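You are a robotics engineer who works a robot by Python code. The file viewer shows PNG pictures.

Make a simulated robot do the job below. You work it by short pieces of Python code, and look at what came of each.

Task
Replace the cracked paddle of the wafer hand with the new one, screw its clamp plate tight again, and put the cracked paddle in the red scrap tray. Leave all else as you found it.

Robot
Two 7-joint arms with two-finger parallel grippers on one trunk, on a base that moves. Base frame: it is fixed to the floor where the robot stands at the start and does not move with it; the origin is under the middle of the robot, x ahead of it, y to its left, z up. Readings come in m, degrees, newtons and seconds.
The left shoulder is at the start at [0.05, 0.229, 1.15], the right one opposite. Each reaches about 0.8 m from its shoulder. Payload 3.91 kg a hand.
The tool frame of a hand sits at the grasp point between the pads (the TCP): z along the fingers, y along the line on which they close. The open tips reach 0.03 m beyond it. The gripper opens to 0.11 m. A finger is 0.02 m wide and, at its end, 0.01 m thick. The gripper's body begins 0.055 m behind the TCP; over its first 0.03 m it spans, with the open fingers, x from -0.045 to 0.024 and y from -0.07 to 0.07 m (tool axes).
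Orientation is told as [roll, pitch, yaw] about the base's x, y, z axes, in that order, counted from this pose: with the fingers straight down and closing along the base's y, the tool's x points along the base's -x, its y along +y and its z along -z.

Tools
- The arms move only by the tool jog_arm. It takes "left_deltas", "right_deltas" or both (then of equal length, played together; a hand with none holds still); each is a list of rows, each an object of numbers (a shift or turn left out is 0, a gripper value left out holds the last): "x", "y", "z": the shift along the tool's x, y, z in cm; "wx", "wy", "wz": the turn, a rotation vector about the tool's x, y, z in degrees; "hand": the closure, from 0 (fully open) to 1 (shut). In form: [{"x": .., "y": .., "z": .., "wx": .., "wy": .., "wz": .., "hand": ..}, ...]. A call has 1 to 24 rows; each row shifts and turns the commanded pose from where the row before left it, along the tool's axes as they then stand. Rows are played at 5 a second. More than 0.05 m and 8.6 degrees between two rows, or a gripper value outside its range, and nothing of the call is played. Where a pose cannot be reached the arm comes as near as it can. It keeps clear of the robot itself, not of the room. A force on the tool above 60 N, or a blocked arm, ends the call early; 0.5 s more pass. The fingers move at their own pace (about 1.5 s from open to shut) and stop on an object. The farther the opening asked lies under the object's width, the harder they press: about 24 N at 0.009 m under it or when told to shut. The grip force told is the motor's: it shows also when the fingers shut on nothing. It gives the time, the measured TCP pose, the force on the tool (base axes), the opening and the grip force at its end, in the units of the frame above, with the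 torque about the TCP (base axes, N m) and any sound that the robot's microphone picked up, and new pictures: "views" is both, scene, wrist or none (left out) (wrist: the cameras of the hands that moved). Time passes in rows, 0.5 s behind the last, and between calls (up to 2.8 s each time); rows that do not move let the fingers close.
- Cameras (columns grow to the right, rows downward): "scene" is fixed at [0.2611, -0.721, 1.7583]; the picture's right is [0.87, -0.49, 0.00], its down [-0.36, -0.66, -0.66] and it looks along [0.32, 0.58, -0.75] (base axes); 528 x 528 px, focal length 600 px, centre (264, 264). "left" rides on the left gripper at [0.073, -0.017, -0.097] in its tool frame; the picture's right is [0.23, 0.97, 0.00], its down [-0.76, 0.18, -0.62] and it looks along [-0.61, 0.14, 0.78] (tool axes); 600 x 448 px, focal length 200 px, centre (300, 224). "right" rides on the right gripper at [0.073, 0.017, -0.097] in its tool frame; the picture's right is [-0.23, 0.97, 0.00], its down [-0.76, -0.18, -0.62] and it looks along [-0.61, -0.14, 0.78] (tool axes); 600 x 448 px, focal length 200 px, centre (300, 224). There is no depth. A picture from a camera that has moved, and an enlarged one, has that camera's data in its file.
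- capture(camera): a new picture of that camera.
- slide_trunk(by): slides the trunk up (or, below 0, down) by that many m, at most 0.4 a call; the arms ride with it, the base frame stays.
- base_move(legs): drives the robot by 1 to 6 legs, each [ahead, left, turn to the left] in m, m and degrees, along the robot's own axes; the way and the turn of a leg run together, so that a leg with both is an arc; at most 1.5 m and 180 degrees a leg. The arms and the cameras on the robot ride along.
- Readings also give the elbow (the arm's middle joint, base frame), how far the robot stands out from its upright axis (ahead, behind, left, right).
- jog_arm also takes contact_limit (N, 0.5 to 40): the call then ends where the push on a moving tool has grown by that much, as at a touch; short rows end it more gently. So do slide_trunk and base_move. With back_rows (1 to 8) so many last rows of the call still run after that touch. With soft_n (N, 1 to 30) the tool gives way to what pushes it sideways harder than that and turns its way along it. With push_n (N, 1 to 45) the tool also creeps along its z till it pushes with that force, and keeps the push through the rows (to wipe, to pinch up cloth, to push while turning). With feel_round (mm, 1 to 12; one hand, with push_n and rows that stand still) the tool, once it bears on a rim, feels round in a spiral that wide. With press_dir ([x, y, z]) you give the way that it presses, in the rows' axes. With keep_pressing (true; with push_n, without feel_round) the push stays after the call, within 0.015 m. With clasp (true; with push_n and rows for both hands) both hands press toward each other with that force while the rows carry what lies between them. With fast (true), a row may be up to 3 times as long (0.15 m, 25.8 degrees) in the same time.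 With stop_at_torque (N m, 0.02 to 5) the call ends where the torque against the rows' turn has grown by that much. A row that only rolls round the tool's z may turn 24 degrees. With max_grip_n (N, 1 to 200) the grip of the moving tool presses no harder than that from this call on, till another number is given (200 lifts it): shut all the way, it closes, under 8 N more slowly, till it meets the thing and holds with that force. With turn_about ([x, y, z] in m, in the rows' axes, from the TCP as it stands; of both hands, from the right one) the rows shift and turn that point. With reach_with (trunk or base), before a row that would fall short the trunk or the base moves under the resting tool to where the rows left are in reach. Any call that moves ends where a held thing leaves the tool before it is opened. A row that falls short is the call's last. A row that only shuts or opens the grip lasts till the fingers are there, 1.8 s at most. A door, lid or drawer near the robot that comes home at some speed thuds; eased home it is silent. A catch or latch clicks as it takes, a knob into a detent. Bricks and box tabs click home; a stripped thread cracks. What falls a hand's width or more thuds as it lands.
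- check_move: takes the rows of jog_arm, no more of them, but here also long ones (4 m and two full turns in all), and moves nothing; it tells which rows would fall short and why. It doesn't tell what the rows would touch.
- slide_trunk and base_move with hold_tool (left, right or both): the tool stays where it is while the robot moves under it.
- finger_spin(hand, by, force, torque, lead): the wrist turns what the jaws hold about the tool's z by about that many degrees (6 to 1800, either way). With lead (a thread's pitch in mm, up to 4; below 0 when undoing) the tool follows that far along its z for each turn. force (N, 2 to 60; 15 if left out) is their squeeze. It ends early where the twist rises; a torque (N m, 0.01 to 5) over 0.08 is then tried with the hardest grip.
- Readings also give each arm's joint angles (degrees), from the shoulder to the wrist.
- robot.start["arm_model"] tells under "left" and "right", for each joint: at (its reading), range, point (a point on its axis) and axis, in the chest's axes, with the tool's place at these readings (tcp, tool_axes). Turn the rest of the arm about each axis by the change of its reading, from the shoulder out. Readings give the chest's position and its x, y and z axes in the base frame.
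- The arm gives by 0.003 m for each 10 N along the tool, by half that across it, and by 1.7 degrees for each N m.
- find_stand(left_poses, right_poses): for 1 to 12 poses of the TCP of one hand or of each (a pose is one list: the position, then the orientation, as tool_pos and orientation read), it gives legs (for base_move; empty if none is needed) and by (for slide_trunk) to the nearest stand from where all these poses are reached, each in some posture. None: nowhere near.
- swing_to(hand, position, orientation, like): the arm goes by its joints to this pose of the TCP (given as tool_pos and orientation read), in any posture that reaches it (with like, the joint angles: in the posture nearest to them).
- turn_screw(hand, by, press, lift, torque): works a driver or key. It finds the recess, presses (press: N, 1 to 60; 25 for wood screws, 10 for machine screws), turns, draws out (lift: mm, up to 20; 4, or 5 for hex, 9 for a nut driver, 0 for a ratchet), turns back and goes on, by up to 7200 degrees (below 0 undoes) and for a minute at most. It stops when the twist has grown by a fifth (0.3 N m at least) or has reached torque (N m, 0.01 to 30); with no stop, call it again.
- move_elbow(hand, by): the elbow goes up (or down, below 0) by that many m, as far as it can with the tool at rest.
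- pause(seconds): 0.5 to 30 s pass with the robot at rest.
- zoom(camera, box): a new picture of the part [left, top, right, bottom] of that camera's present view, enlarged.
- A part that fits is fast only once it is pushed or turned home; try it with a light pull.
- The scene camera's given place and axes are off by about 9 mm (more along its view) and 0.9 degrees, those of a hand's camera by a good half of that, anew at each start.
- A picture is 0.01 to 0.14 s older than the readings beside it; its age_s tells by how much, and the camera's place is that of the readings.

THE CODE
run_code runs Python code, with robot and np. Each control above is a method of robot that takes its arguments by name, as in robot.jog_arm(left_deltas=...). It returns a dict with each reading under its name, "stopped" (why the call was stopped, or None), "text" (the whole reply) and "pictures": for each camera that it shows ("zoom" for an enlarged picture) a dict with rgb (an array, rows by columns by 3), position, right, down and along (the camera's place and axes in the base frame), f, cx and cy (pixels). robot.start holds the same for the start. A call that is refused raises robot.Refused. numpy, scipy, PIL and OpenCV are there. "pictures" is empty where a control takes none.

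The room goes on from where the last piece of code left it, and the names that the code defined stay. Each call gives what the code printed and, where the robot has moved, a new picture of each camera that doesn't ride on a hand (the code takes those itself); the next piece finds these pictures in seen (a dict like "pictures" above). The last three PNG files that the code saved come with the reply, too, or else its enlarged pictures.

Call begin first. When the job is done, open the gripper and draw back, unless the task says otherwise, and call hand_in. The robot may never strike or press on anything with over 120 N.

Request:
begin()

```text
The code runs in /workdir/runs/start0.
time_s: 0.0
left_tool_pos: [0.2876, 0.0038, 1.143]
left_orientation: [-0.1, -0.1, 0.0]
left_ft_force: [0.8, -0.5, -0.5]
left_moment: [0.01, -0.04, 0.03]
left_width: 0.1099
left_grasp_force: 0.1
left_joint angles: [157.0, 10.3, -118.9, 111.7, -27.1, 67.8, -110.6]
left_elbow: [0.1796, 0.268, 1.4296]
right_tool_pos: [0.3717, -0.3594, 1.0947]
right_orientation: [0.0, 0.0, 0.1]
right_ft_force: [-0.3, -0.6, 0.8]
right_moment: [0.01, -0.01, -0.01]
right_width: 0.1098
right_grasp_force: 0.1
right_joint angles: [-11.0, 122.8, 17.7, 112.4, -58.5, 82.1, -151.6]
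right_elbow: [0.1015, -0.488, 1.3173]
trunk travel left (down, up): [-0.37, 0.133]
robot x, y, heading: [0.0015, 0.0006, 0.0]
stands out: [0.418, 0.295, 0.332, 0.56]
chest position: [-0.0009, 0.001, 1.1494]
chest axes: [[1.0, 0.0, 0.0], [0.0, 1.0, 0.0], [0.0, 0.0, 1.0]]
at 0 s; pictures: scene
```

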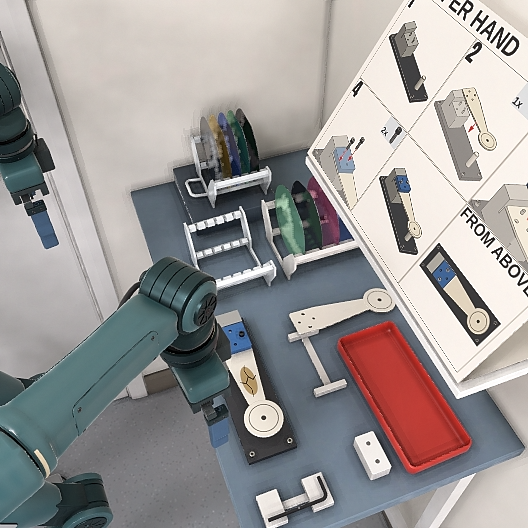

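```python
from PIL import Image
import json
print(robot.start.keys())
print(robot.start['arm_model'])
def save(p,name):
    Image.fromarray(np.asarray(p['rgb']).astype(np.uint8)).save(name)
r=robot.zoom(camera='scene',box=[180,280,400,500]); save(r['pictures']['zoom'],'a.png')
print(r['text'], r['pictures']['zoom']['rgb'].shape)
r=robot.zoom(camera='scene',box=[290,0,528,238]); save(r['pictures']['zoom'],'b.png')
r=robot.zoom(camera='scene',box=[330,170,528,368]); save(r['pictures']['zoom'],'c.png')
```

```text
dict_keys(['stopped', 'text', 'time_s', 'left_tool_pos', 'left_orientation', 'left_ft_force', 'left_moment', 'left_width', 'left_grasp_force', 'left_joint angles', 'left_elbow', 'right_tool_pos', 'right_orientation', 'right_ft_force', 'right_moment', 'right_width', 'right_grasp_force', 'right_joint angles', 'right_elbow', 'trunk travel left (down, up)', 'robot x, y, heading', 'stands out', 'chest position', 'chest axes', 'pictures', 'arm_model'])
{'left': {'at': [157.01, 10.3, -118.85, 111.68, -27.1, 67.85, -110.65], 'range': [[-66.0, 170.0], [-23.0, 147.0], [-147.0, 147.0], [2.0, 144.0], [-164.0, 164.0], [-115.0, 115.0], [-172.0, 172.0]], 'point': [[0.05, 0.1646, 0.0], [0.05, 0.229, 0.0], [0.0857, 0.2456, 0.0842], [0.1792, 0.2672, 0.2799], [0.2215, 0.1809, 0.2603], [0.2884, 0.0041, 0.1837], [0.2885, 0.0041, 0.1287]], 'axis': [[0.0, -1.0, 0.0], [-0.9206, 0.0, 0.3905], [-0.3842, -0.1788, -0.9058], [0.7726, 0.4748, -0.4215], [-0.3277, 0.8668, 0.3758], [0.9355, 0.3533, 0.0008], [-0.0012, 0.001, 1.0]], 'slides': [False, False, False, False, False, False, False], 'tcp': [0.2886, 0.0039, -0.0063], 'tool_axes': [[-1.0, -0.0008, -0.0012], [-0.0008, 1.0, -0.001], [0.0012, -0.001, -1.0]]}, 'right': {'at': [-10.96, 122.78, 17.67, 112.36, -58.46, 82.06, -151.56], 'range': [[-66.0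, 170.0], [-23.0, 147.0], [-147.0, 147.0], [2.0, 144.0], [-164.0, 164.0], [-115.0, 115.0], [-172.0, 172.0]], 'point': [[0.05, -0.1646, 0.0], [0.05, -0.229, 0.0], [0.0596, -0.3072, 0.0494], [0.1016, -0.4863, 0.1662], [0.1946, -0.4553, 0.1633], [0.3722, -0.3591, 0.1351], [0.3722, -0.3591, 0.0801]], 'axis': [[0.0, -1.0, 0.0], [-0.9818, 0.0, 0.1902], [0.103, -0.8407, 0.5316], [-0.1456, 0.5159, 0.8442], [0.8708, 0.4718, -0.1381], [-0.4764, 0.8792, 0.0001], [0.0, 0.0001, -1.0]], 'slides': [False, False, False, False, False, False, False], 'tcp': [0.3722, -0.3591, -0.0549], 'tool_axes': [[-1.0, -0.0001, 0.0], [-0.0001, 1.0, 0.0001], [0.0, 0.0001, -1.0]]}}
2.40 times; it has an f, cx and cy of its own (528, 528, 3)
at 0 s; pictures: a.png, b.png, c.png
```

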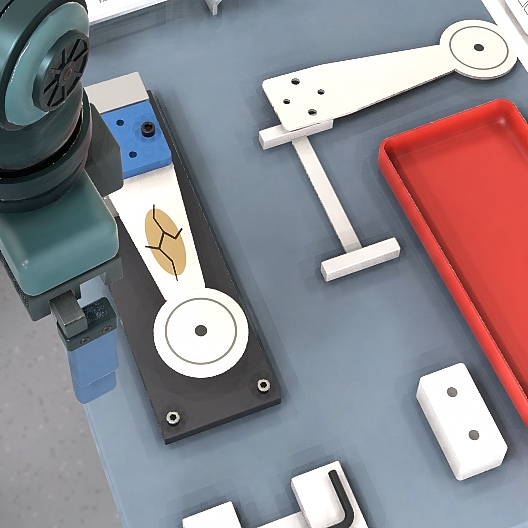

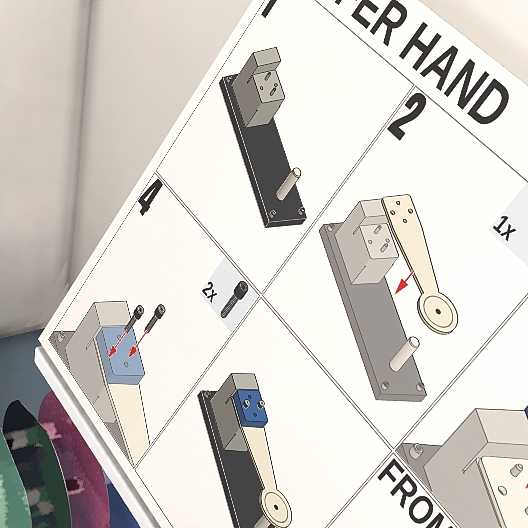

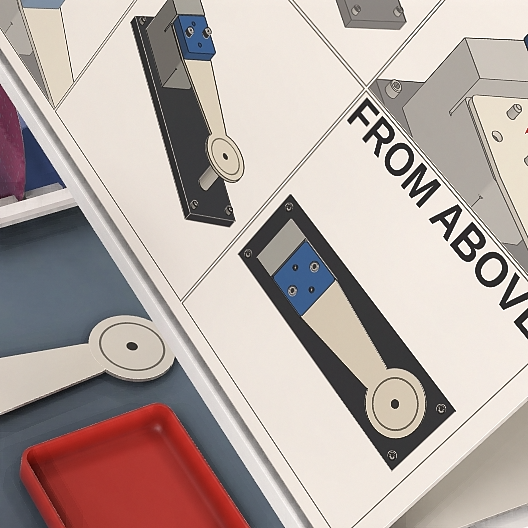

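```python
r=robot.capture(camera='right'); save(r['pictures']['right'],'a.png'); print({k:v for k,v in r['pictures']['right'].items() if k!='rgb'})
r=robot.capture(camera='left'); save(r['pictures']['left'],'b.png')
r=robot.zoom(camera='scene',box=[240,408,400,528]); save(r['pictures']['zoom'],'c.png')
print({k:v for k,v in robot.start['pictures']['scene'].items() if k!='rgb'})
```

```text
{'position': array([ 0.2986, -0.3419,  1.1926]), 'right': array([ 2.271e-01,  9.739e-01, -4.000e-04]), 'down': array([ 0.7616, -0.1774,  0.6234]), 'along': array([ 0.607 , -0.1418, -0.782 ]), 'f': 199.8, 'cx': 300.0, 'cy': 224.0, 'age_s': 0.042}
{'position': array([ 0.2611, -0.721 ,  1.7583]), 'right': array([ 0.8742, -0.4856,  0.    ]), 'down': array([-0.365 , -0.6571, -0.6595]), 'along': array([ 0.3202,  0.5765, -0.7517]), 'f': 599.5, 'cx': 264.0, 'cy': 264.0, 'age_s': 0.038}
at 0 s; pictures: a.png, b.png, c.png
```

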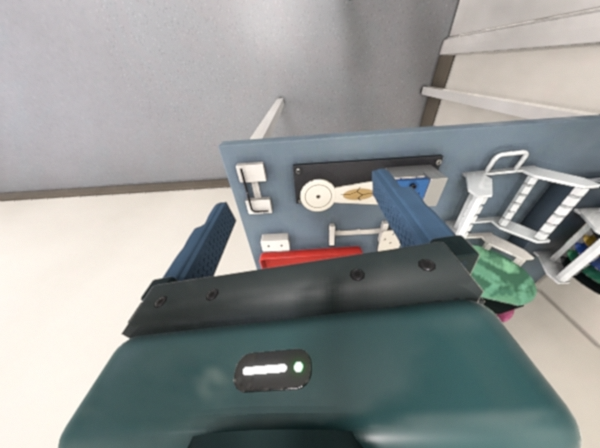

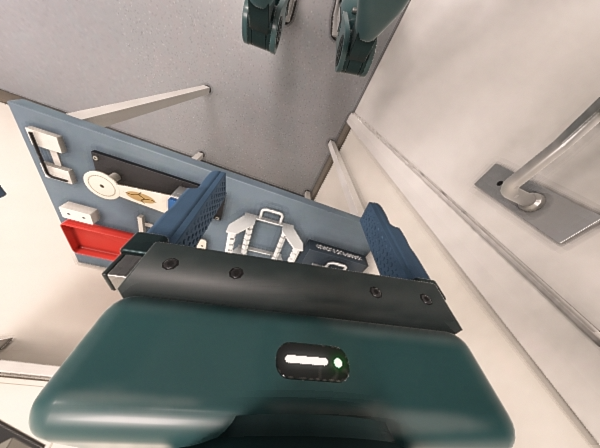

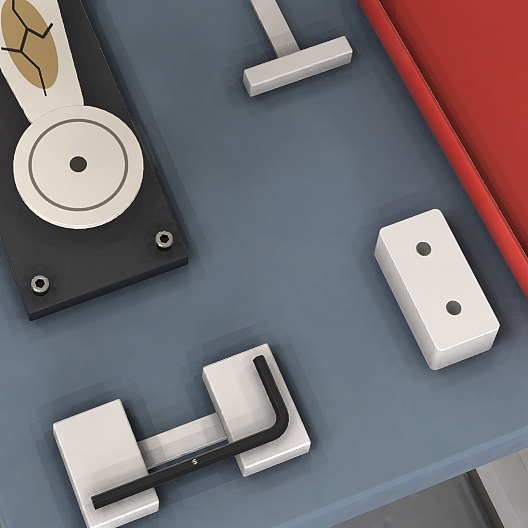

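```python
from scipy.spatial.transform import Rotation as Ro
import cv2, time
np.set_printoptions(precision=4,suppress=True,linewidth=160)
R0=np.diag([-1.,1,-1])
def o2R(o): return Ro.from_euler('xyz',o,degrees=True).as_matrix()@R0
def R2o(R): return Ro.from_matrix(R@R0.T).as_euler('xyz',degrees=True)
def ray(p,u,v):
    d=np.array(p['along'])+np.array(p['right'])*(u-p['cx'])/p['f']+np.array(p['down'])*(v-p['cy'])/p['f']
    return np.array(p['position']),d/np.linalg.norm(d)
def proj(p,X):
    d=np.array(X)-p['position']; z=d@p['along']
    return np.array([p['cx']+p['f']*(d@p['right'])/z,p['cy']+p['f']*(d@p['down'])/z]).T
def tri(obs):
    A=np.zeros((3,3));b=np.zeros(3)
    for p,u,v in obs:
        o,d=ray(p,u,v);M=np.eye(3)-np.outer(d,d);A+=M;b+=M@o
    X=np.linalg.solve(A,b)
    return X,[np.round(proj(p,X)-[u,v],1) for p,u,v in obs]
def onz(p,u,v,z):
    o,d=ray(p,u,v);return o+d*(z-o[2])/d[2]
S0=robot.capture(camera='scene')['pictures']['scene']
Rr=robot.capture(camera='right')['pictures']['right']
Ll=robot.capture(camera='left')['pictures']['left']
print('disc',tri([(S0,263.5,417.5),(Rr,318,196),(Ll,101,184)]))
print('basescrew',tri([(S0,252,454),(Rr,298,171),(Ll,95,157)]))
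print('hole',tri([(S0,377.5,461),(Rr,268,246)]))
r=robot.zoom(camera='right',box=[210,120,460,300]); save(r['pictures']['zoom'],'a.png')
r=robot.zoom(camera='left',box=[0,90,240,280]); save(r['pictures']['zoom'],'b.png')
r=robot.zoom(camera='scene',box=[275,270,405,400]); save(r['pictures']['zoom'],'c.png')
```

```text
disc (array([ 0.4741, -0.344 ,  0.8976]), [array([2.5, 2.2]), array([ 4.4, -1.6]), array([-3.1, -0.3])])
basescrew (array([ 0.4396, -0.371 ,  0.8585]), [array([3.1, 1.2]), array([ 4.2, -1.5]), array([-3.6, -1.6])])
hole (array([ 0.5896, -0.4797,  0.8799]), [array([-0.8,  2.4]), array([1.2, 1.2])])
at 0 s; pictures: a.png, b.png, c.png
```

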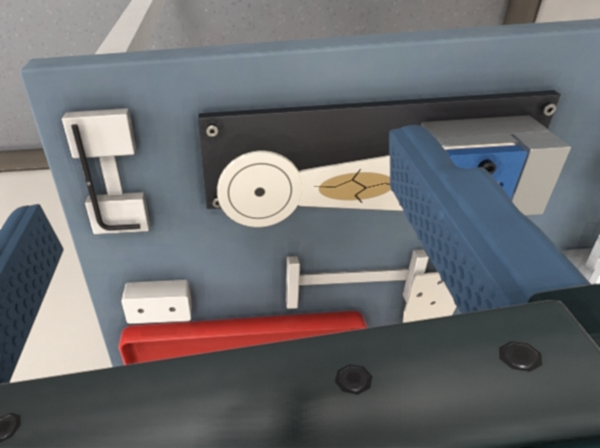

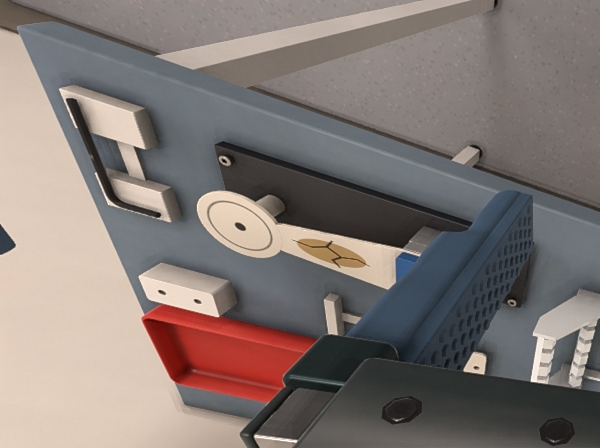

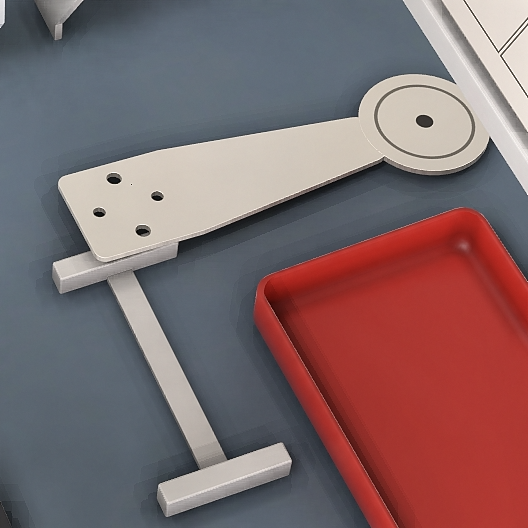

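```python
LAST={}
def st(r=None):
    if r is None: r=robot.pause(seconds=0.5)
    LAST.update({k:v for k,v in r.items() if k!='pictures'}); return r
def pose(h): return np.array(LAST[h+'_tool_pos'],float),o2R(LAST[h+'_orientation'])
def mkrows(p0,Ra,p1,Rb,ds=0.035,da=7.0,nmin=1):
    rv=Ro.from_matrix(Ra.T@Rb).as_rotvec(degrees=True)
    n=max(nmin,int(np.ceil(np.linalg.norm(p1-p0)/ds)),int(np.ceil(np.linalg.norm(rv)/da)))
    rows=[];R=Ra.copy();dR=Ro.from_rotvec(rv/n,degrees=True).as_matrix()
    for i in range(n):
        d=R.T@(p1-p0)/n*100
        rows.append(dict(x=float(d[0]),y=float(d[1]),z=float(d[2]),wx=float(rv[0]/n),wy=float(rv[1]/n),wz=float(rv[2]/n)))
        R=R@dR
    return rows
def brief(h,r=None):
    r=r or LAST
    print(h,'pos',np.array(r[h+'_tool_pos']),'ori',np.array(r[h+'_orientation']),'F',np.array(r[h+'_ft_force']),'M',np.array(r[h+'_moment']),'w',r[h+'_width'],'g',r[h+'_grasp_force'],'stop',r.get('stopped'))
def jog(h,rows,quiet=False,**kw):
    r=None
    for i in range(0,len(rows),24):
        r=robot.jog_arm(**{h+'_deltas':rows[i:i+24]},**kw); st(r)
        if r['stopped']: break
    if not quiet: brief(h)
    return r
def goto(h,p=None,o=None,R=None,ds=0.035,da=7.0,quiet=False,**kw):
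    p0,Ra=pose(h)
    Rb=R if R is not None else (Ra if o is None else o2R(o))
    p1=p0 if p is None else np.array(p,float)
    return jog(h,mkrows(p0,Ra,p1,Rb,ds,da),quiet=quiet,**kw)
def chk(h,p=None,o=None,R=None):
    p0,Ra=pose(h)
    Rb=R if R is not None else (Ra if o is None else o2R(o))
    p1=p0 if p is None else np.array(p,float)
    rows=mkrows(p0,Ra,p1,Rb,0.06,12)
    r=robot.check_move(**{h+'_deltas':rows}); print(r['text']); return r
def grip(h,c,**kw):
    return jog(h,[dict(hand=float(c))],**kw)
def cap(c,name=None):
    p=robot.capture(camera=c)['pictures'][c]
    if name: save(p,name)
    return p
def zm(c,box,name=None):
    p=robot.zoom(camera=c,box=[int(b) for b in box])['pictures']['zoom']
    if name: save(p,name)
    return p
r=st(); print(r['text'])
chk('right',[0.38,-0.36,1.16],[0,-45,0])
r=goto('right',[0.38,-0.36,1.16],[0,-45,0]); print(r['text'])
P1=cap('right','a.png')
```

```text
time_s: 0.5
left_tool_pos: [0.2876, 0.0038, 1.143]
left_orientation: [-0.1, -0.1, 0.0]
left_ft_force: [1.0, 0.1, 0.0]
left_mean force: [0.2, 0.11, -0.09]
left_moment: [-0.02, 0.01, 0.01]
left_width: 0.1099
left_grasp_force: 0.1
left_joint angles: [157.0, 10.3, -118.8, 111.7, -27.1, 67.8, -110.6]
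left_elbow: [0.1796, 0.268, 1.4296]
right_tool_pos: [0.3717, -0.3593, 1.0947]
right_orientation: [0.0, 0.0, 0.1]
right_ft_force: [0.8, -0.5, 0.8]
right_mean force: [0.03, 0.08, -0.07]
right_moment: [0.01, 0.02, -0.01]
right_width: 0.1098
right_grasp_force: 0.1
right_joint angles: [-11.0, 122.8, 17.7, 112.4, -58.5, 82.1, -151.6]
right_elbow: [0.1015, -0.488, 1.3173]
trunk travel left (down, up): [-0.37, 0.133]
robot x, y, heading: [0.0015, 0.0006, 0.0]
stands out: [0.418, 0.295, 0.332, 0.56]
chest position: [-0.0009, 0.001, 1.1494]
chest axes: [[1.0, 0.0, 0.0], [0.0, 1.0, 0.0], [0.0, 0.0, 1.0]]
every row is in reach
right pos [ 0.3804 -0.3609  1.1589] ori [ -0.2 -45.    0.3] F [-0.5 -0.6  0.6] M [-0.05  0.02  0.  ] w 0.1098 g 0.1 stop None
time_s: 2.4
left_tool_pos: [0.2875, 0.004, 1.1429]
left_orientation: [-0.1, -0.1, 0.0]
left_ft_force: [-0.5, 0.0, -0.5]
left_moment: [0.01, 0.02, 0.02]
left_width: 0.1099
left_grasp_force: 0.1
left_joint angles: [156.9, 10.2, -119.0, 111.9, -27.2, 67.5, -110.6]
left_elbow: [0.1804, 0.267, 1.4331]
right_tool_pos: [0.3804, -0.3609, 1.1589]
right_orientation: [-0.2, -45.0, 0.3]
right_ft_force: [-0.5, -0.6, 0.6]
right_moment: [-0.05, 0.02, 0.0]
right_width: 0.1098
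right_grasp_force: 0.1
right_joint angles: [46.5, 104.5, -17.6, 134.2, -90.6, 68.4, -138.4]
right_elbow: [0.0115, -0.5308, 1.2132]
right joints allow a turn about the tool's z of: [310.0, -30.0]
trunk travel left (down, up): [-0.37, 0.133]
robot x, y, heading: [0.0015, 0.0006, 0.0]
stands out: [0.408, 0.295, 0.332, 0.601]
chest position: [0.0002, -0.001, 1.1518]
chest axes: [[1.0, 0.0001, 0.0001], [-0.0001, 1.0, -0.0001], [-0.0001, 0.0001, 1.0]]
at 2 s; pictures: scene, a.png
```

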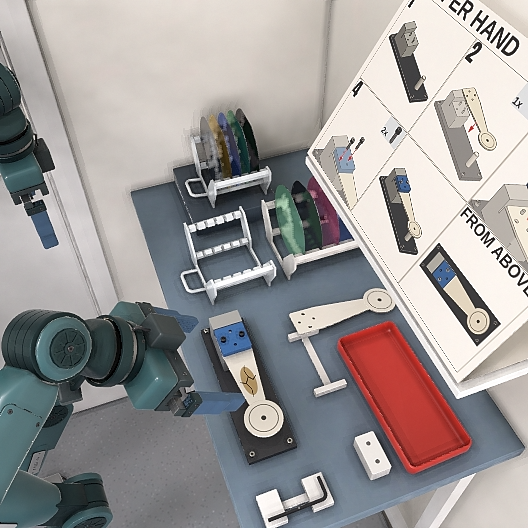

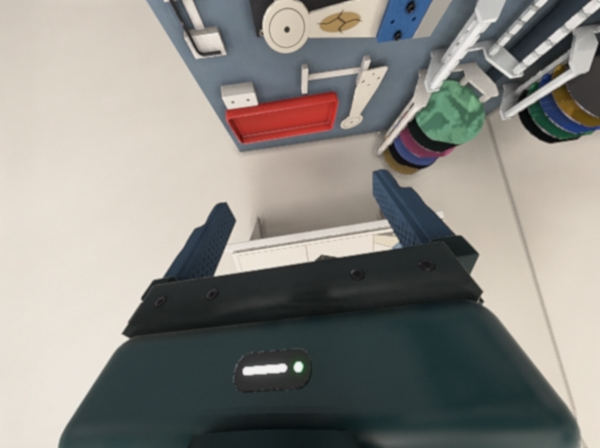

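```python
S1=cap('scene')
print('ledge a',tri([(S1,457,396),(P1,232,246)]))
print('ledge b',tri([(S1,306,157),(P1,443,213)]))
print('newdisc',tri([(S1,379.5,300),(P1,351,122)]))
print('disc',tri([(S1,263.5,417.5),(P1,286.5,29)]))
print('table corner',tri([(S1,524,454),(P1,240,152)]))
zm('scene',[190,295,280,385],'a.png')
zm('right',[280,0,440,140],'b.png')
zm('scene',[280,270,400,390],'c.png')
```

```text
ledge a (array([ 0.6171, -0.5314,  1.1492]), [array([-0.1, -2.5]), array([-1.4, -0.5])])
ledge b (array([ 0.6843, -0.1097,  1.1574]), [array([4.6, 5. ]), array([6.3, 1.8])])
newdisc (array([ 0.7833, -0.2293,  0.8674]), [array([1. , 3.5]), array([2.3, 1. ])])
disc (array([ 0.4663, -0.3496,  0.9198]), [array([-0.1,  0.6]), array([0.7, 0.6])])
table corner (array([ 0.8127, -0.5707,  0.8535]), [array([ 0.1, -1.6]), array([-0.7, -0.4])])
at 2 s; pictures: a.png, b.png, c.png
```

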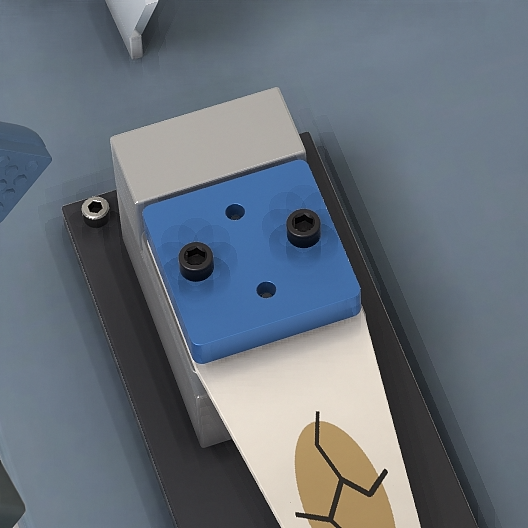

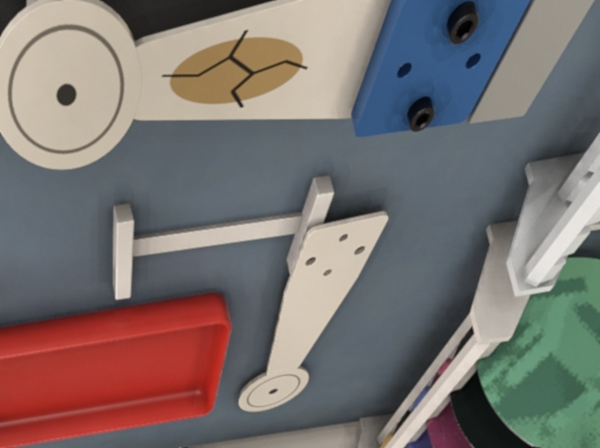

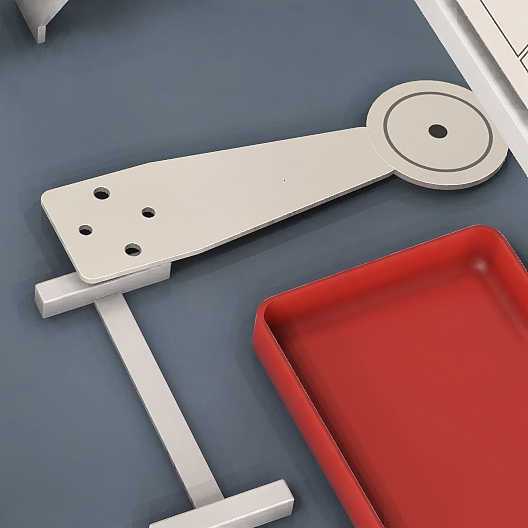

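```python
chk('right',[0.42,-0.36,1.27],[0,-80,0])
r=goto('right',[0.42,-0.36,1.27],[0,-80,0]); print(r['right_joint angles'], r['right_elbow'])
P2=cap('right')
Image.fromarray(P2['rgb'].astype(np.uint8)).rotate(180).save('a.png')
```

```text
every row is in reach
right pos [ 0.4189 -0.3578  1.2702] ori [  1.6 -80.   -1.6] F [-0.5  0.   0.3] M [ 0.    0.02 -0.02] w 0.1098 g 0.0 stop None
[55.2, 102.6, -21.3, 135.0, -118.5, 49.9, -123.7] [0.0099, -0.5332, 1.2026]
at 4 s; pictures: scene, a.png
```

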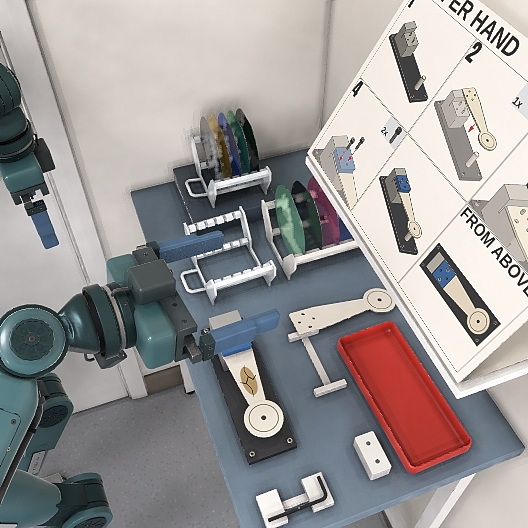

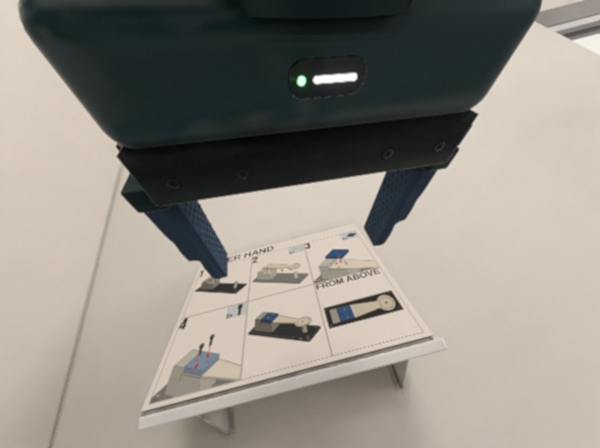

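```python
z=zm('right',[150,20,470,240]); Image.fromarray(z['rgb'].astype(np.uint8)).rotate(180).save('a.png')
z=zm('right',[170,120,330,240]); Image.fromarray(z['rgb'].astype(np.uint8)).rotate(180).save('b.png')
z=zm('right',[300,90,450,220]); Image.fromarray(z['rgb'].astype(np.uint8)).rotate(180).save('c.png')
print('ledge a',tri([(S1,457,396),(P1,232,246),(P2,600-446,448-345)]))
print('ledge b',tri([(S1,306,157),(P2,600-139,448-424)]))
```

```text
ledge a (array([ 0.6138, -0.5336,  1.1529]), [array([-0.2, -1.3]), array([-3.1,  1.6]), array([ 2.5, -3.2])])
ledge b (array([ 0.6805, -0.113 ,  1.1629]), [array([3.9, 4.2]), array([6.6, 2.1])])
at 4 s; pictures: a.png, b.png, c.png
```

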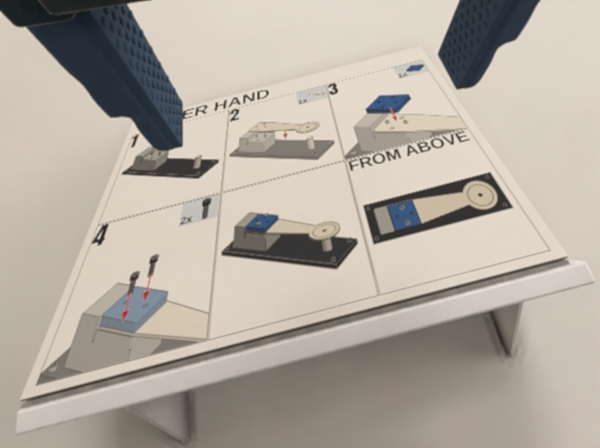

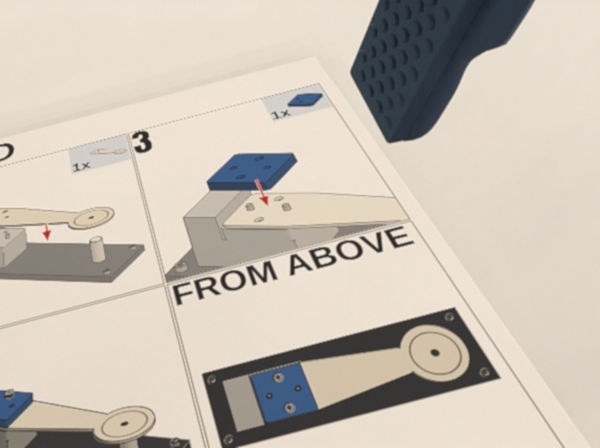

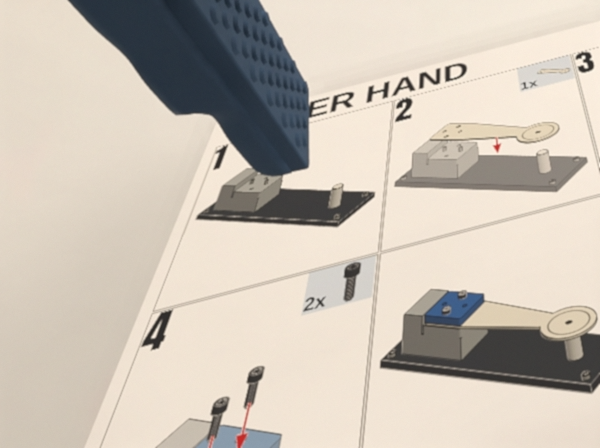

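```python
goto('right',[0.38,-0.34,1.15],[0,-30,0])
r=goto('right',[0.46,-0.30,1.04],[0,0,0]); print(r['right_joint angles'], r['right_elbow'])
st(); brief('right')
P3=cap('right','a.png')
```

```text
right pos [ 0.3802 -0.3414  1.1511] ori [ -0.1 -30.   -0.1] F [-0.1  0.8  0.2] M [-0.03 -0.02  0.01] w 0.1098 g 0.0 stop None
right pos [ 0.4597 -0.3004  1.0397] ori [-0.2  0.1 -0.2] F [-0.9 -0.4 -0.2] M [-0.03  0.03 -0.01] w 0.1098 g 0.1 stop None
[-39.6, 135.5, 33.6, 99.7, -58.1, 71.5, -147.5] [0.2087, -0.4401, 1.3179]
right pos [ 0.4599 -0.3006  1.0395] ori [-0.2  0.1 -0.2] F [ 0.   0.3 -1.2] M [0.01 0.02 0.02] w 0.1098 g 0.0 stop None
at 8 s; pictures: scene, a.png
```

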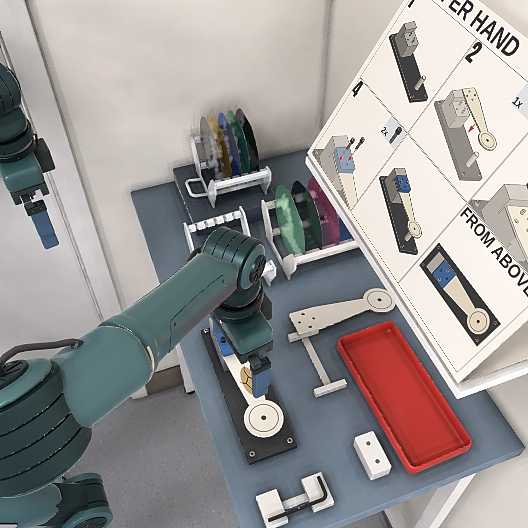

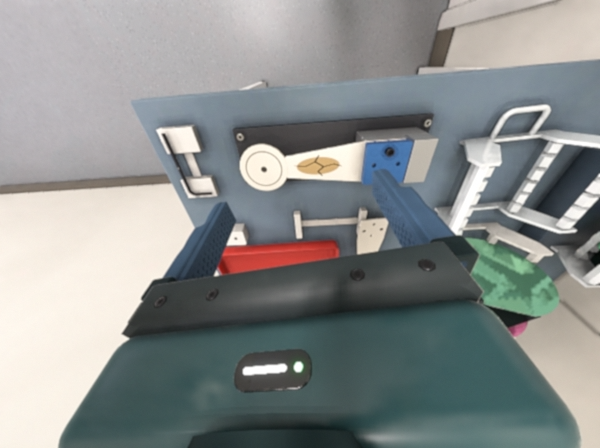

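```python
FEAT={}
FEAT['A']=tri([(S1,263.5,417.5),(P1,286.5,29),(P3,264,169.5)])[0]
FEAT['B']=tri([(S1,379.5,300),(P1,351,122)])[0]
x=tri([(S1,230.06,331.1),(P3,398,165)]);print(x);FEAT['E1']=x[0]
x=tri([(S1,235.3,344.4),(P3,374,166)]);print(x);FEAT['E2']=x[0]
x=tri([(S1,223.4,338.6),(P3,389.5,152)]);print(x);FEAT['F1']=x[0]
FEAT['F2']=onz(S1,241.6,333.0,FEAT['F1'][2])
x=tri([(S1,206.4,330.3),(P3,427.5,122.5)]);print(x);FEAT['G1']=x[0]
x=tri([(S1,252,454),(P3,240,137)]);print(x);FEAT['G2']=x[0]
FEAT['G3']=onz(S1,289.7,440.3,FEAT['G2'][2])
x=tri([(S1,368.2,443),(P3,236,237.5)]);print(x);FEAT['C1']=x[0]
FEAT['C2']=onz(S1,377.3,461,FEAT['C1'][2])
for k,v in FEAT.items(): print(k,v)
zm('right',[340,110,450,192],'a.png')
zm('right',[280,195,400,275],'b.png')
zm('right',[140,115,260,205],'c.png')
```

```text
(array([ 0.4817, -0.2092,  0.957 ]), [array([-0.5,  2. ]), array([2.8, 2.3])])
(array([ 0.4801, -0.2303,  0.9499]), [array([-0.5,  1.2]), array([1.3, 1.6])])
(array([ 0.4639, -0.2209,  0.9646]), [array([-0.8,  1.6]), array([2. , 2.5])])
(array([ 0.4482, -0.1905,  0.9603]), [array([-0.8,  1.6]), array([2.2, 2.7])])
(array([ 0.4358, -0.3729,  0.8739]), [array([ 1.4, -0.9]), array([-0.7, -2.1])])
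(array([ 0.5954, -0.4477,  0.8775]), [array([-1. ,  1.7]), array([0.9, 1.4])])
A [ 0.4688 -0.3479  0.916 ]
B [ 0.7833 -0.2293  0.8674]
E1 [ 0.4817 -0.2092  0.957 ]
E2 [ 0.4801 -0.2303  0.9499]
F1 [ 0.4639 -0.2209  0.9646]
F2 [ 0.4966 -0.2232  0.9646]
G1 [ 0.4482 -0.1905  0.9603]
G2 [ 0.4358 -0.3729  0.8739]
G3 [ 0.4952 -0.382   0.8739]
C1 [ 0.5954 -0.4477  0.8775]
C2 [ 0.5935 -0.4765  0.8775]
at 8 s; pictures: a.png, b.png, c.png
```

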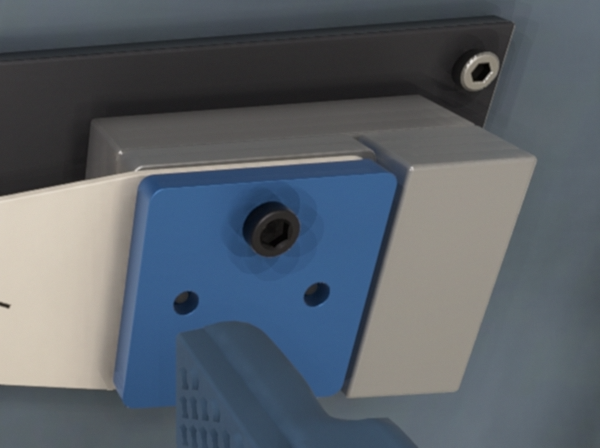

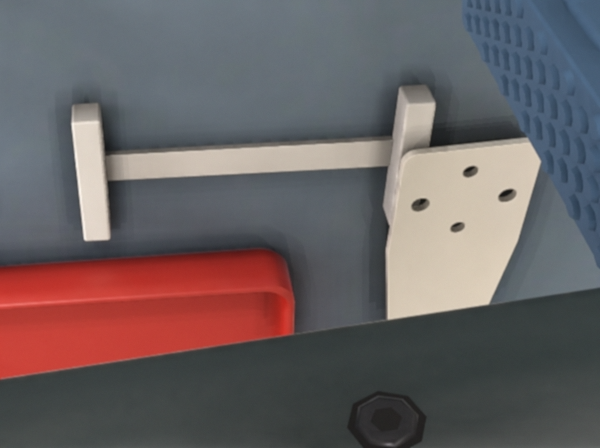

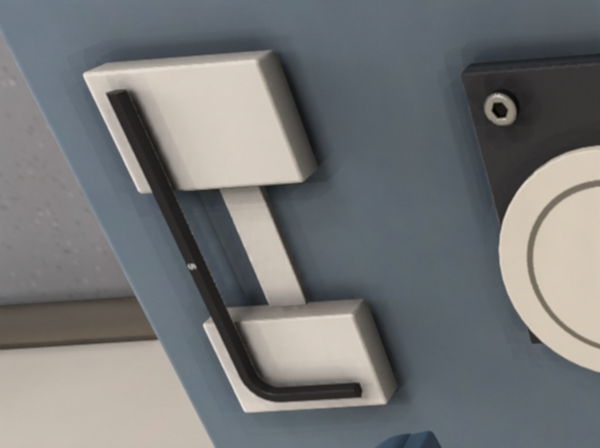

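```python
VIEWS=[]
CL={'clamp':np.array([0.487,-0.205,0.93]),'disc':np.array([0.467,-0.355,0.9]),'newp':np.array([0.625,-0.215,0.875]),'blk':np.array([0.594,-0.462,0.877]),'newd':np.array([0.783,-0.229,0.865]),'key':np.array([0.47,-0.48,0.877])}
def zoom_at(c,p,X,w=100,name=None):
    u,v=proj(p,X); hh=w*448/600 if c!='scene' else w
    W,H=(600,448) if c!='scene' else (528,528)
    l=int(np.clip(round(u-w/2),0,W-w)); t=int(np.clip(round(v-hh/2),0,H-round(hh)))
    return zm(c,[l,t,l+w,t+round(hh)],name)
def view(h,cl=CL,w=100):
    st(); p=cap(h); V=dict(h=h,pose=pose(h),full=p,z={})
    for k,X in cl.items():
        if (X-p['position'])@p['along']<0.02: continue
        u,v=proj(p,X)
        if 0<u<600 and 0<v<290: V['z'][k]=zoom_at(h,p,X,w)
    VIEWS.append(V); return V
def mosaic(ims,name,cols=2,scale=1.0):
    ims=[np.asarray(i['rgb'] if isinstance(i,dict) else i).astype(np.uint8) for i in ims]
    if scale!=1: ims=[cv2.resize(i,None,fx=scale,fy=scale,interpolation=cv2.INTER_AREA if scale<1 else cv2.INTER_CUBIC) for i in ims]
    H=max(i.shape[0] for i in ims);W=max(i.shape[1] for i in ims);rows=-(-len(ims)//cols)
    M=np.zeros((rows*H,cols*W,3),np.uint8)
    for n,i in enumerate(ims): M[n//cols*H:n//cols*H+i.shape[0],n%cols*W:n%cols*W+i.shape[1]]=i
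    Image.fromarray(M).save(name)
view('right')
for p,o in [([0.51,-0.22,1.06],[0,-10,0]),([0.52,-0.44,1.02],[0,-10,0]),([0.50,-0.40,1.02],[0,0,-60]),([0.49,-0.26,1.05],[0,0,-90])]:
    goto('right',p,o); view('right')
mosaic([V['full'] for V in VIEWS[1:]],'a.png')
print([list(V['z']) for V in VIEWS])
```

```text
right pos [ 0.5098 -0.2193  1.0601] ori [  0.1 -10.   -0.1] F [ 0.1  0.2 -0.2] M [ 0.    0.01 -0.03] w 0.1098 g 0.1 stop None
right pos [ 0.5215 -0.4408  1.0193] ori [  0.2 -10.    0. ] F [ 0.4 -0.4 -0.4] M [-0.01  0.    0.  ] w 0.1098 g 0.1 stop None
right pos [ 0.5005 -0.4     1.0202] ori [ -0.2   0.  -60. ] F [0.8 0.2 0.5] M [ 0.02 -0.01 -0.03] w 0.1098 g 0.0 stop None
right pos [ 0.4892 -0.2596  1.0503] ori [  0.   -0.4 -89.9] F [-0.5  0.   0.6] M [ 0.   -0.03 -0.02] w 0.1098 g 0.0 stop None
[['clamp', 'disc', 'newp', 'blk', 'newd', 'key'], ['clamp', 'disc', 'newp', 'blk', 'newd', 'key'], ['disc', 'newp', 'blk', 'newd', 'key'], ['disc', 'blk', 'key'], ['clamp', 'disc', 'newp', 'blk', 'newd', 'key']]
at 17 s; pictures: scene, a.png
```

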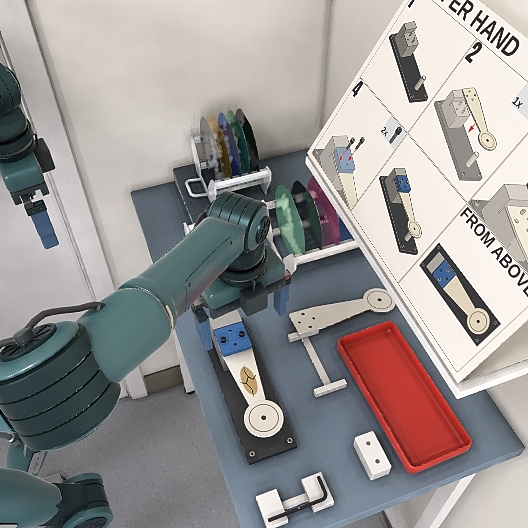

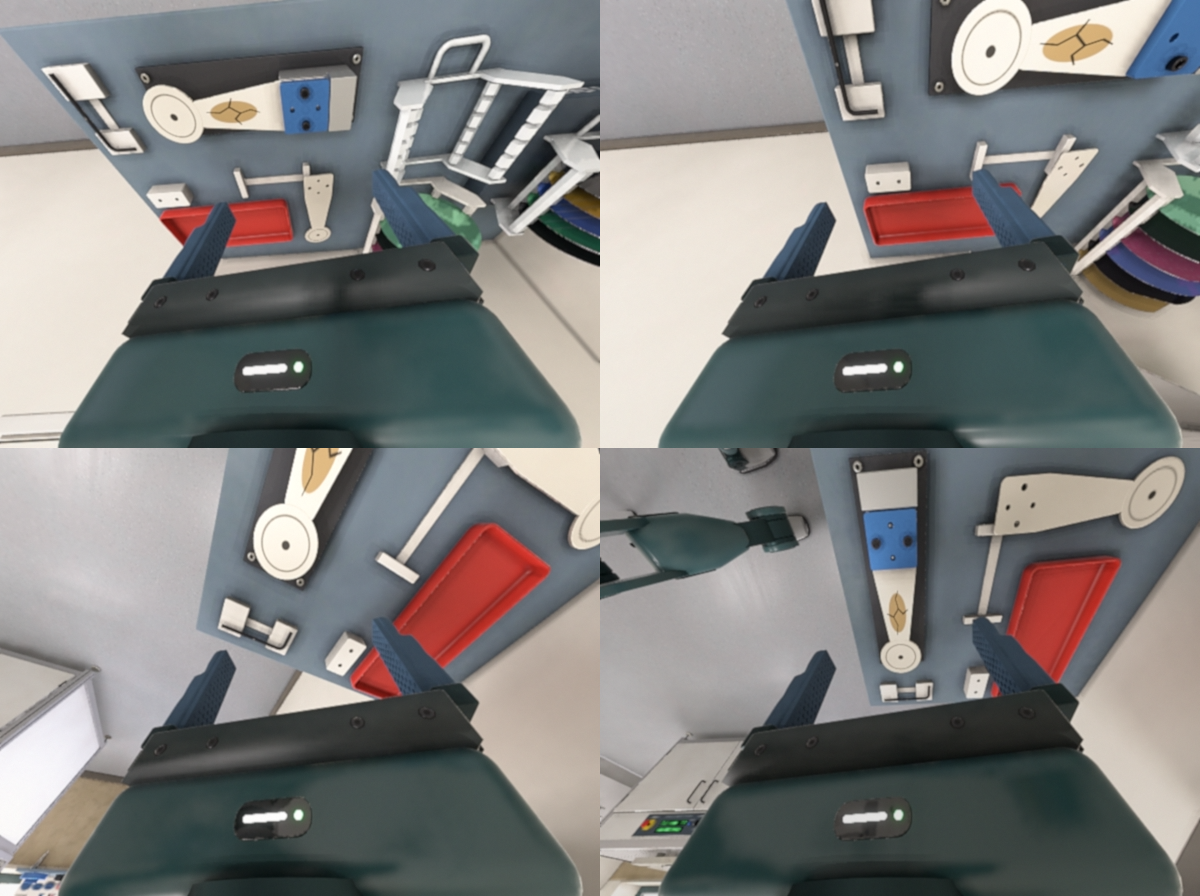

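```python
for p,o in [([0.48,-0.25,1.04],[0,0,-135]),([0.47,-0.28,1.02],[0,0,-180]),([0.48,-0.42,1.0],[0,0,-180])]:
    r=goto('right',p,o); print(r['right_joint angles']); view('right')
mosaic([V['full'] for V in VIEWS[5:]],'a.png')
print([list(V['z']) for V in VIEWS])
mosaic([V['z']['clamp'] for V in VIEWS if 'clamp' in V['z']],'b.png',cols=3)
```

```text
right pos [ 0.4812 -0.2488  1.038 ] ori [   0.1    0.  -134.9] F [-1.4  0.5  0.3] M [-0.02 -0.02 -0.02] w 0.1098 g 0.0 stop None
[-46.5, 141.2, 42.0, 95.9, -57.9, 72.4, -7.2]
right pos [ 0.4689 -0.2817  1.0204] ori [  0.1  -0.2 179.5] F [-0.9  0.  -0.8] M [-0.03  0.   -0.04] w 0.1098 g 0.1 stop None
[-44.1, 137.8, 35.8, 98.9, -58.8, 68.9, 35.2]
right pos [ 0.4802 -0.4183  1.0011] ori [  -0.1   -0.2 -179.8] F [ 0.7 -0.2 -0.6] M [ 0.   -0.03  0.02] w 0.1098 g 0.0 stop None
[-45.3, 125.7, 30.4, 86.1, -62.9, 72.8, 14.2]
[['clamp', 'disc', 'newp', 'blk', 'newd', 'key'], ['clamp', 'disc', 'newp', 'blk', 'newd', 'key'], ['disc', 'newp', 'blk', 'newd', 'key'], ['disc', 'blk', 'key'], ['clamp', 'disc', 'newp', 'blk', 'newd', 'key'], ['clamp', 'disc', 'blk', 'key'], ['clamp', 'disc', 'key'], ['clamp', 'disc', 'newp', 'key']]
at 24 s; pictures: scene, a.png, b.png
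```

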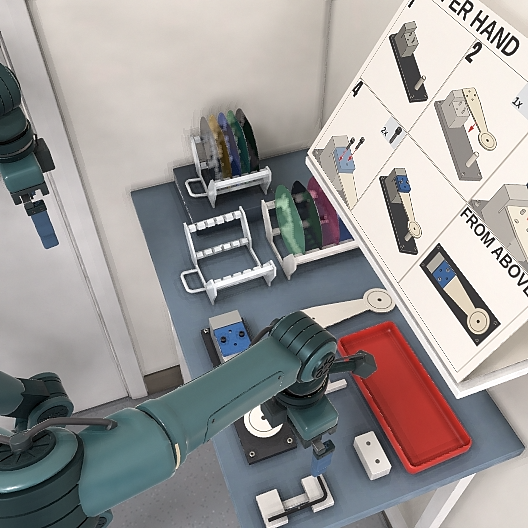

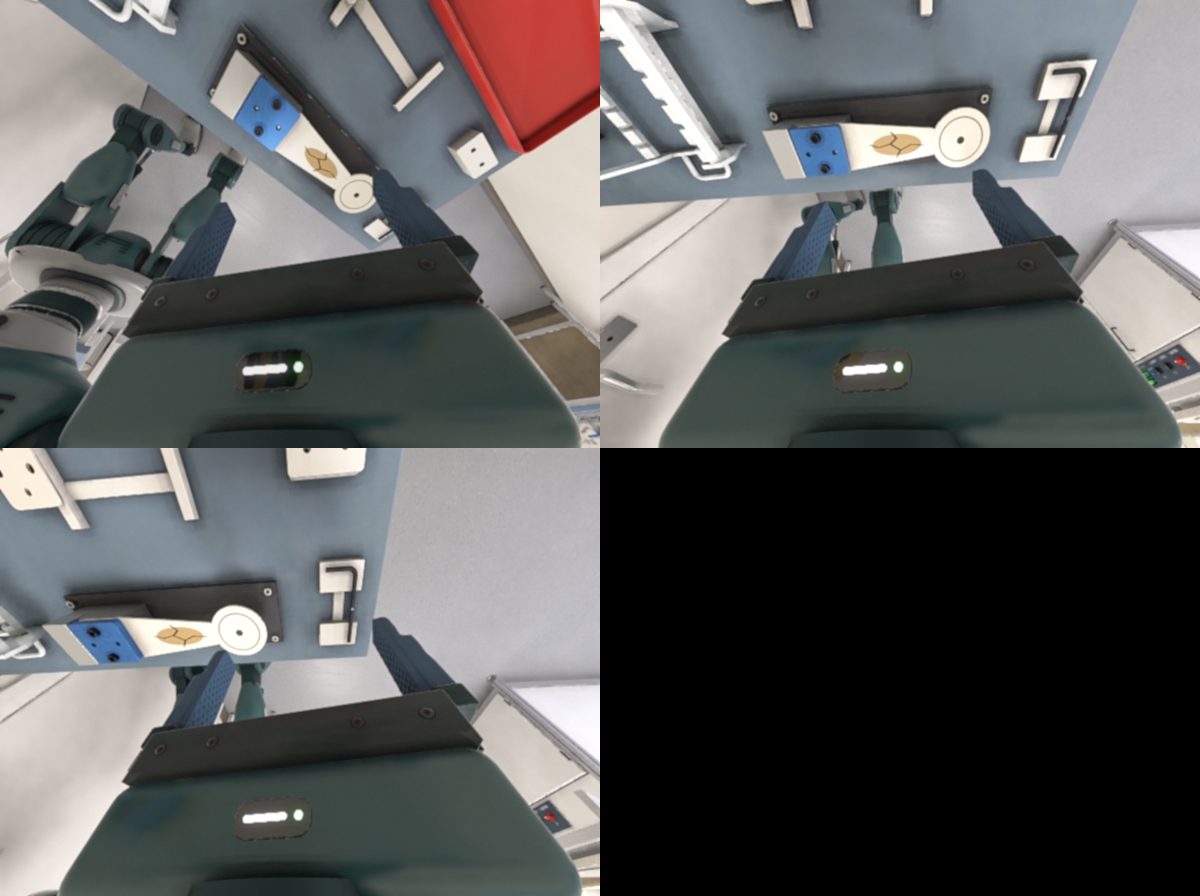

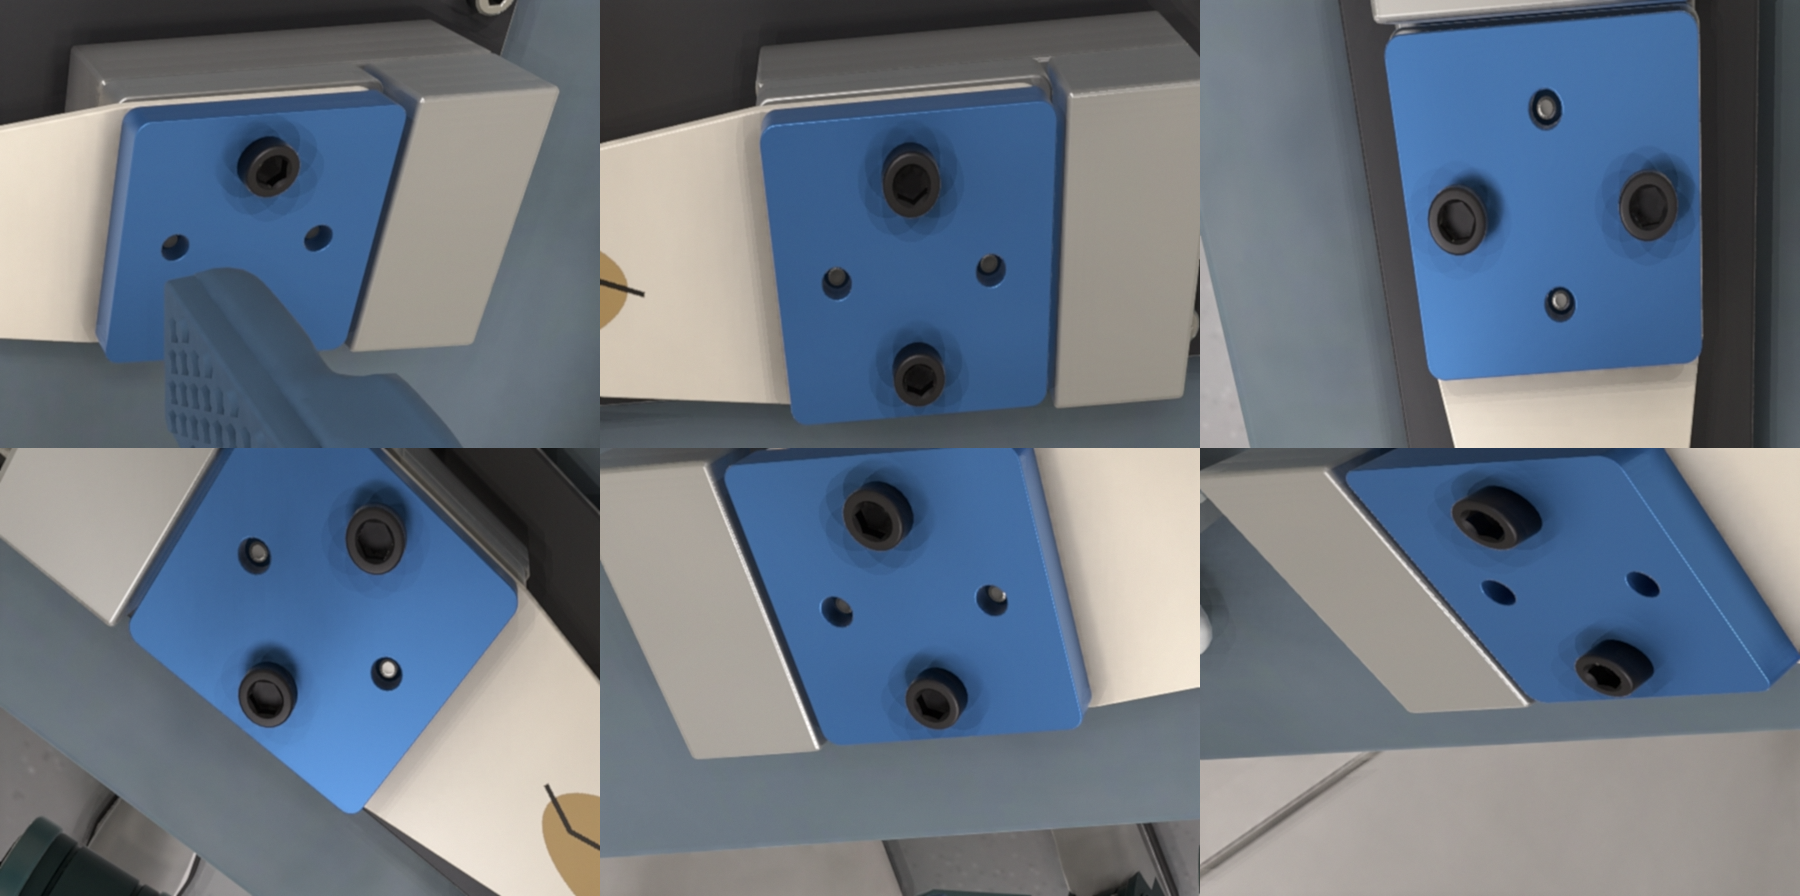

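```python
mosaic([V['z']['disc'] for V in VIEWS if 'disc' in V['z']],'a.png',cols=3)
mosaic([V['z']['newp'] for V in VIEWS if 'newp' in V['z']],'b.png',cols=3)
mosaic([V['z']['blk'] for V in VIEWS if 'blk' in V['z']],'c.png',cols=3)
for k in CL: print(k,[i for i,V in enumerate(VIEWS) if k in V['z']])
z=VIEWS[0]['z']['clamp'];print({k:v for k,v in z.items() if k!='rgb'})
```

```text
clamp [0, 1, 4, 5, 6, 7]
disc [0, 1, 2, 3, 4, 5, 6, 7]
newp [0, 1, 2, 4, 7]
blk [0, 1, 2, 3, 4, 5]
newd [0, 1, 2, 4]
key [0, 1, 2, 3, 4, 5, 6, 7]
{'position': array([ 0.3867, -0.283 ,  1.1364]), 'right': array([ 0.2306,  0.9731, -0.003 ]), 'down': array([ 0.7603, -0.1784,  0.6247]), 'along': array([ 0.6073, -0.1463, -0.7809]), 'f': 1193.6, 'cx': -267.5, 'cy': 597.3, 'age_s': 0.037}
at 24 s; pictures: a.png, b.png, c.png
```

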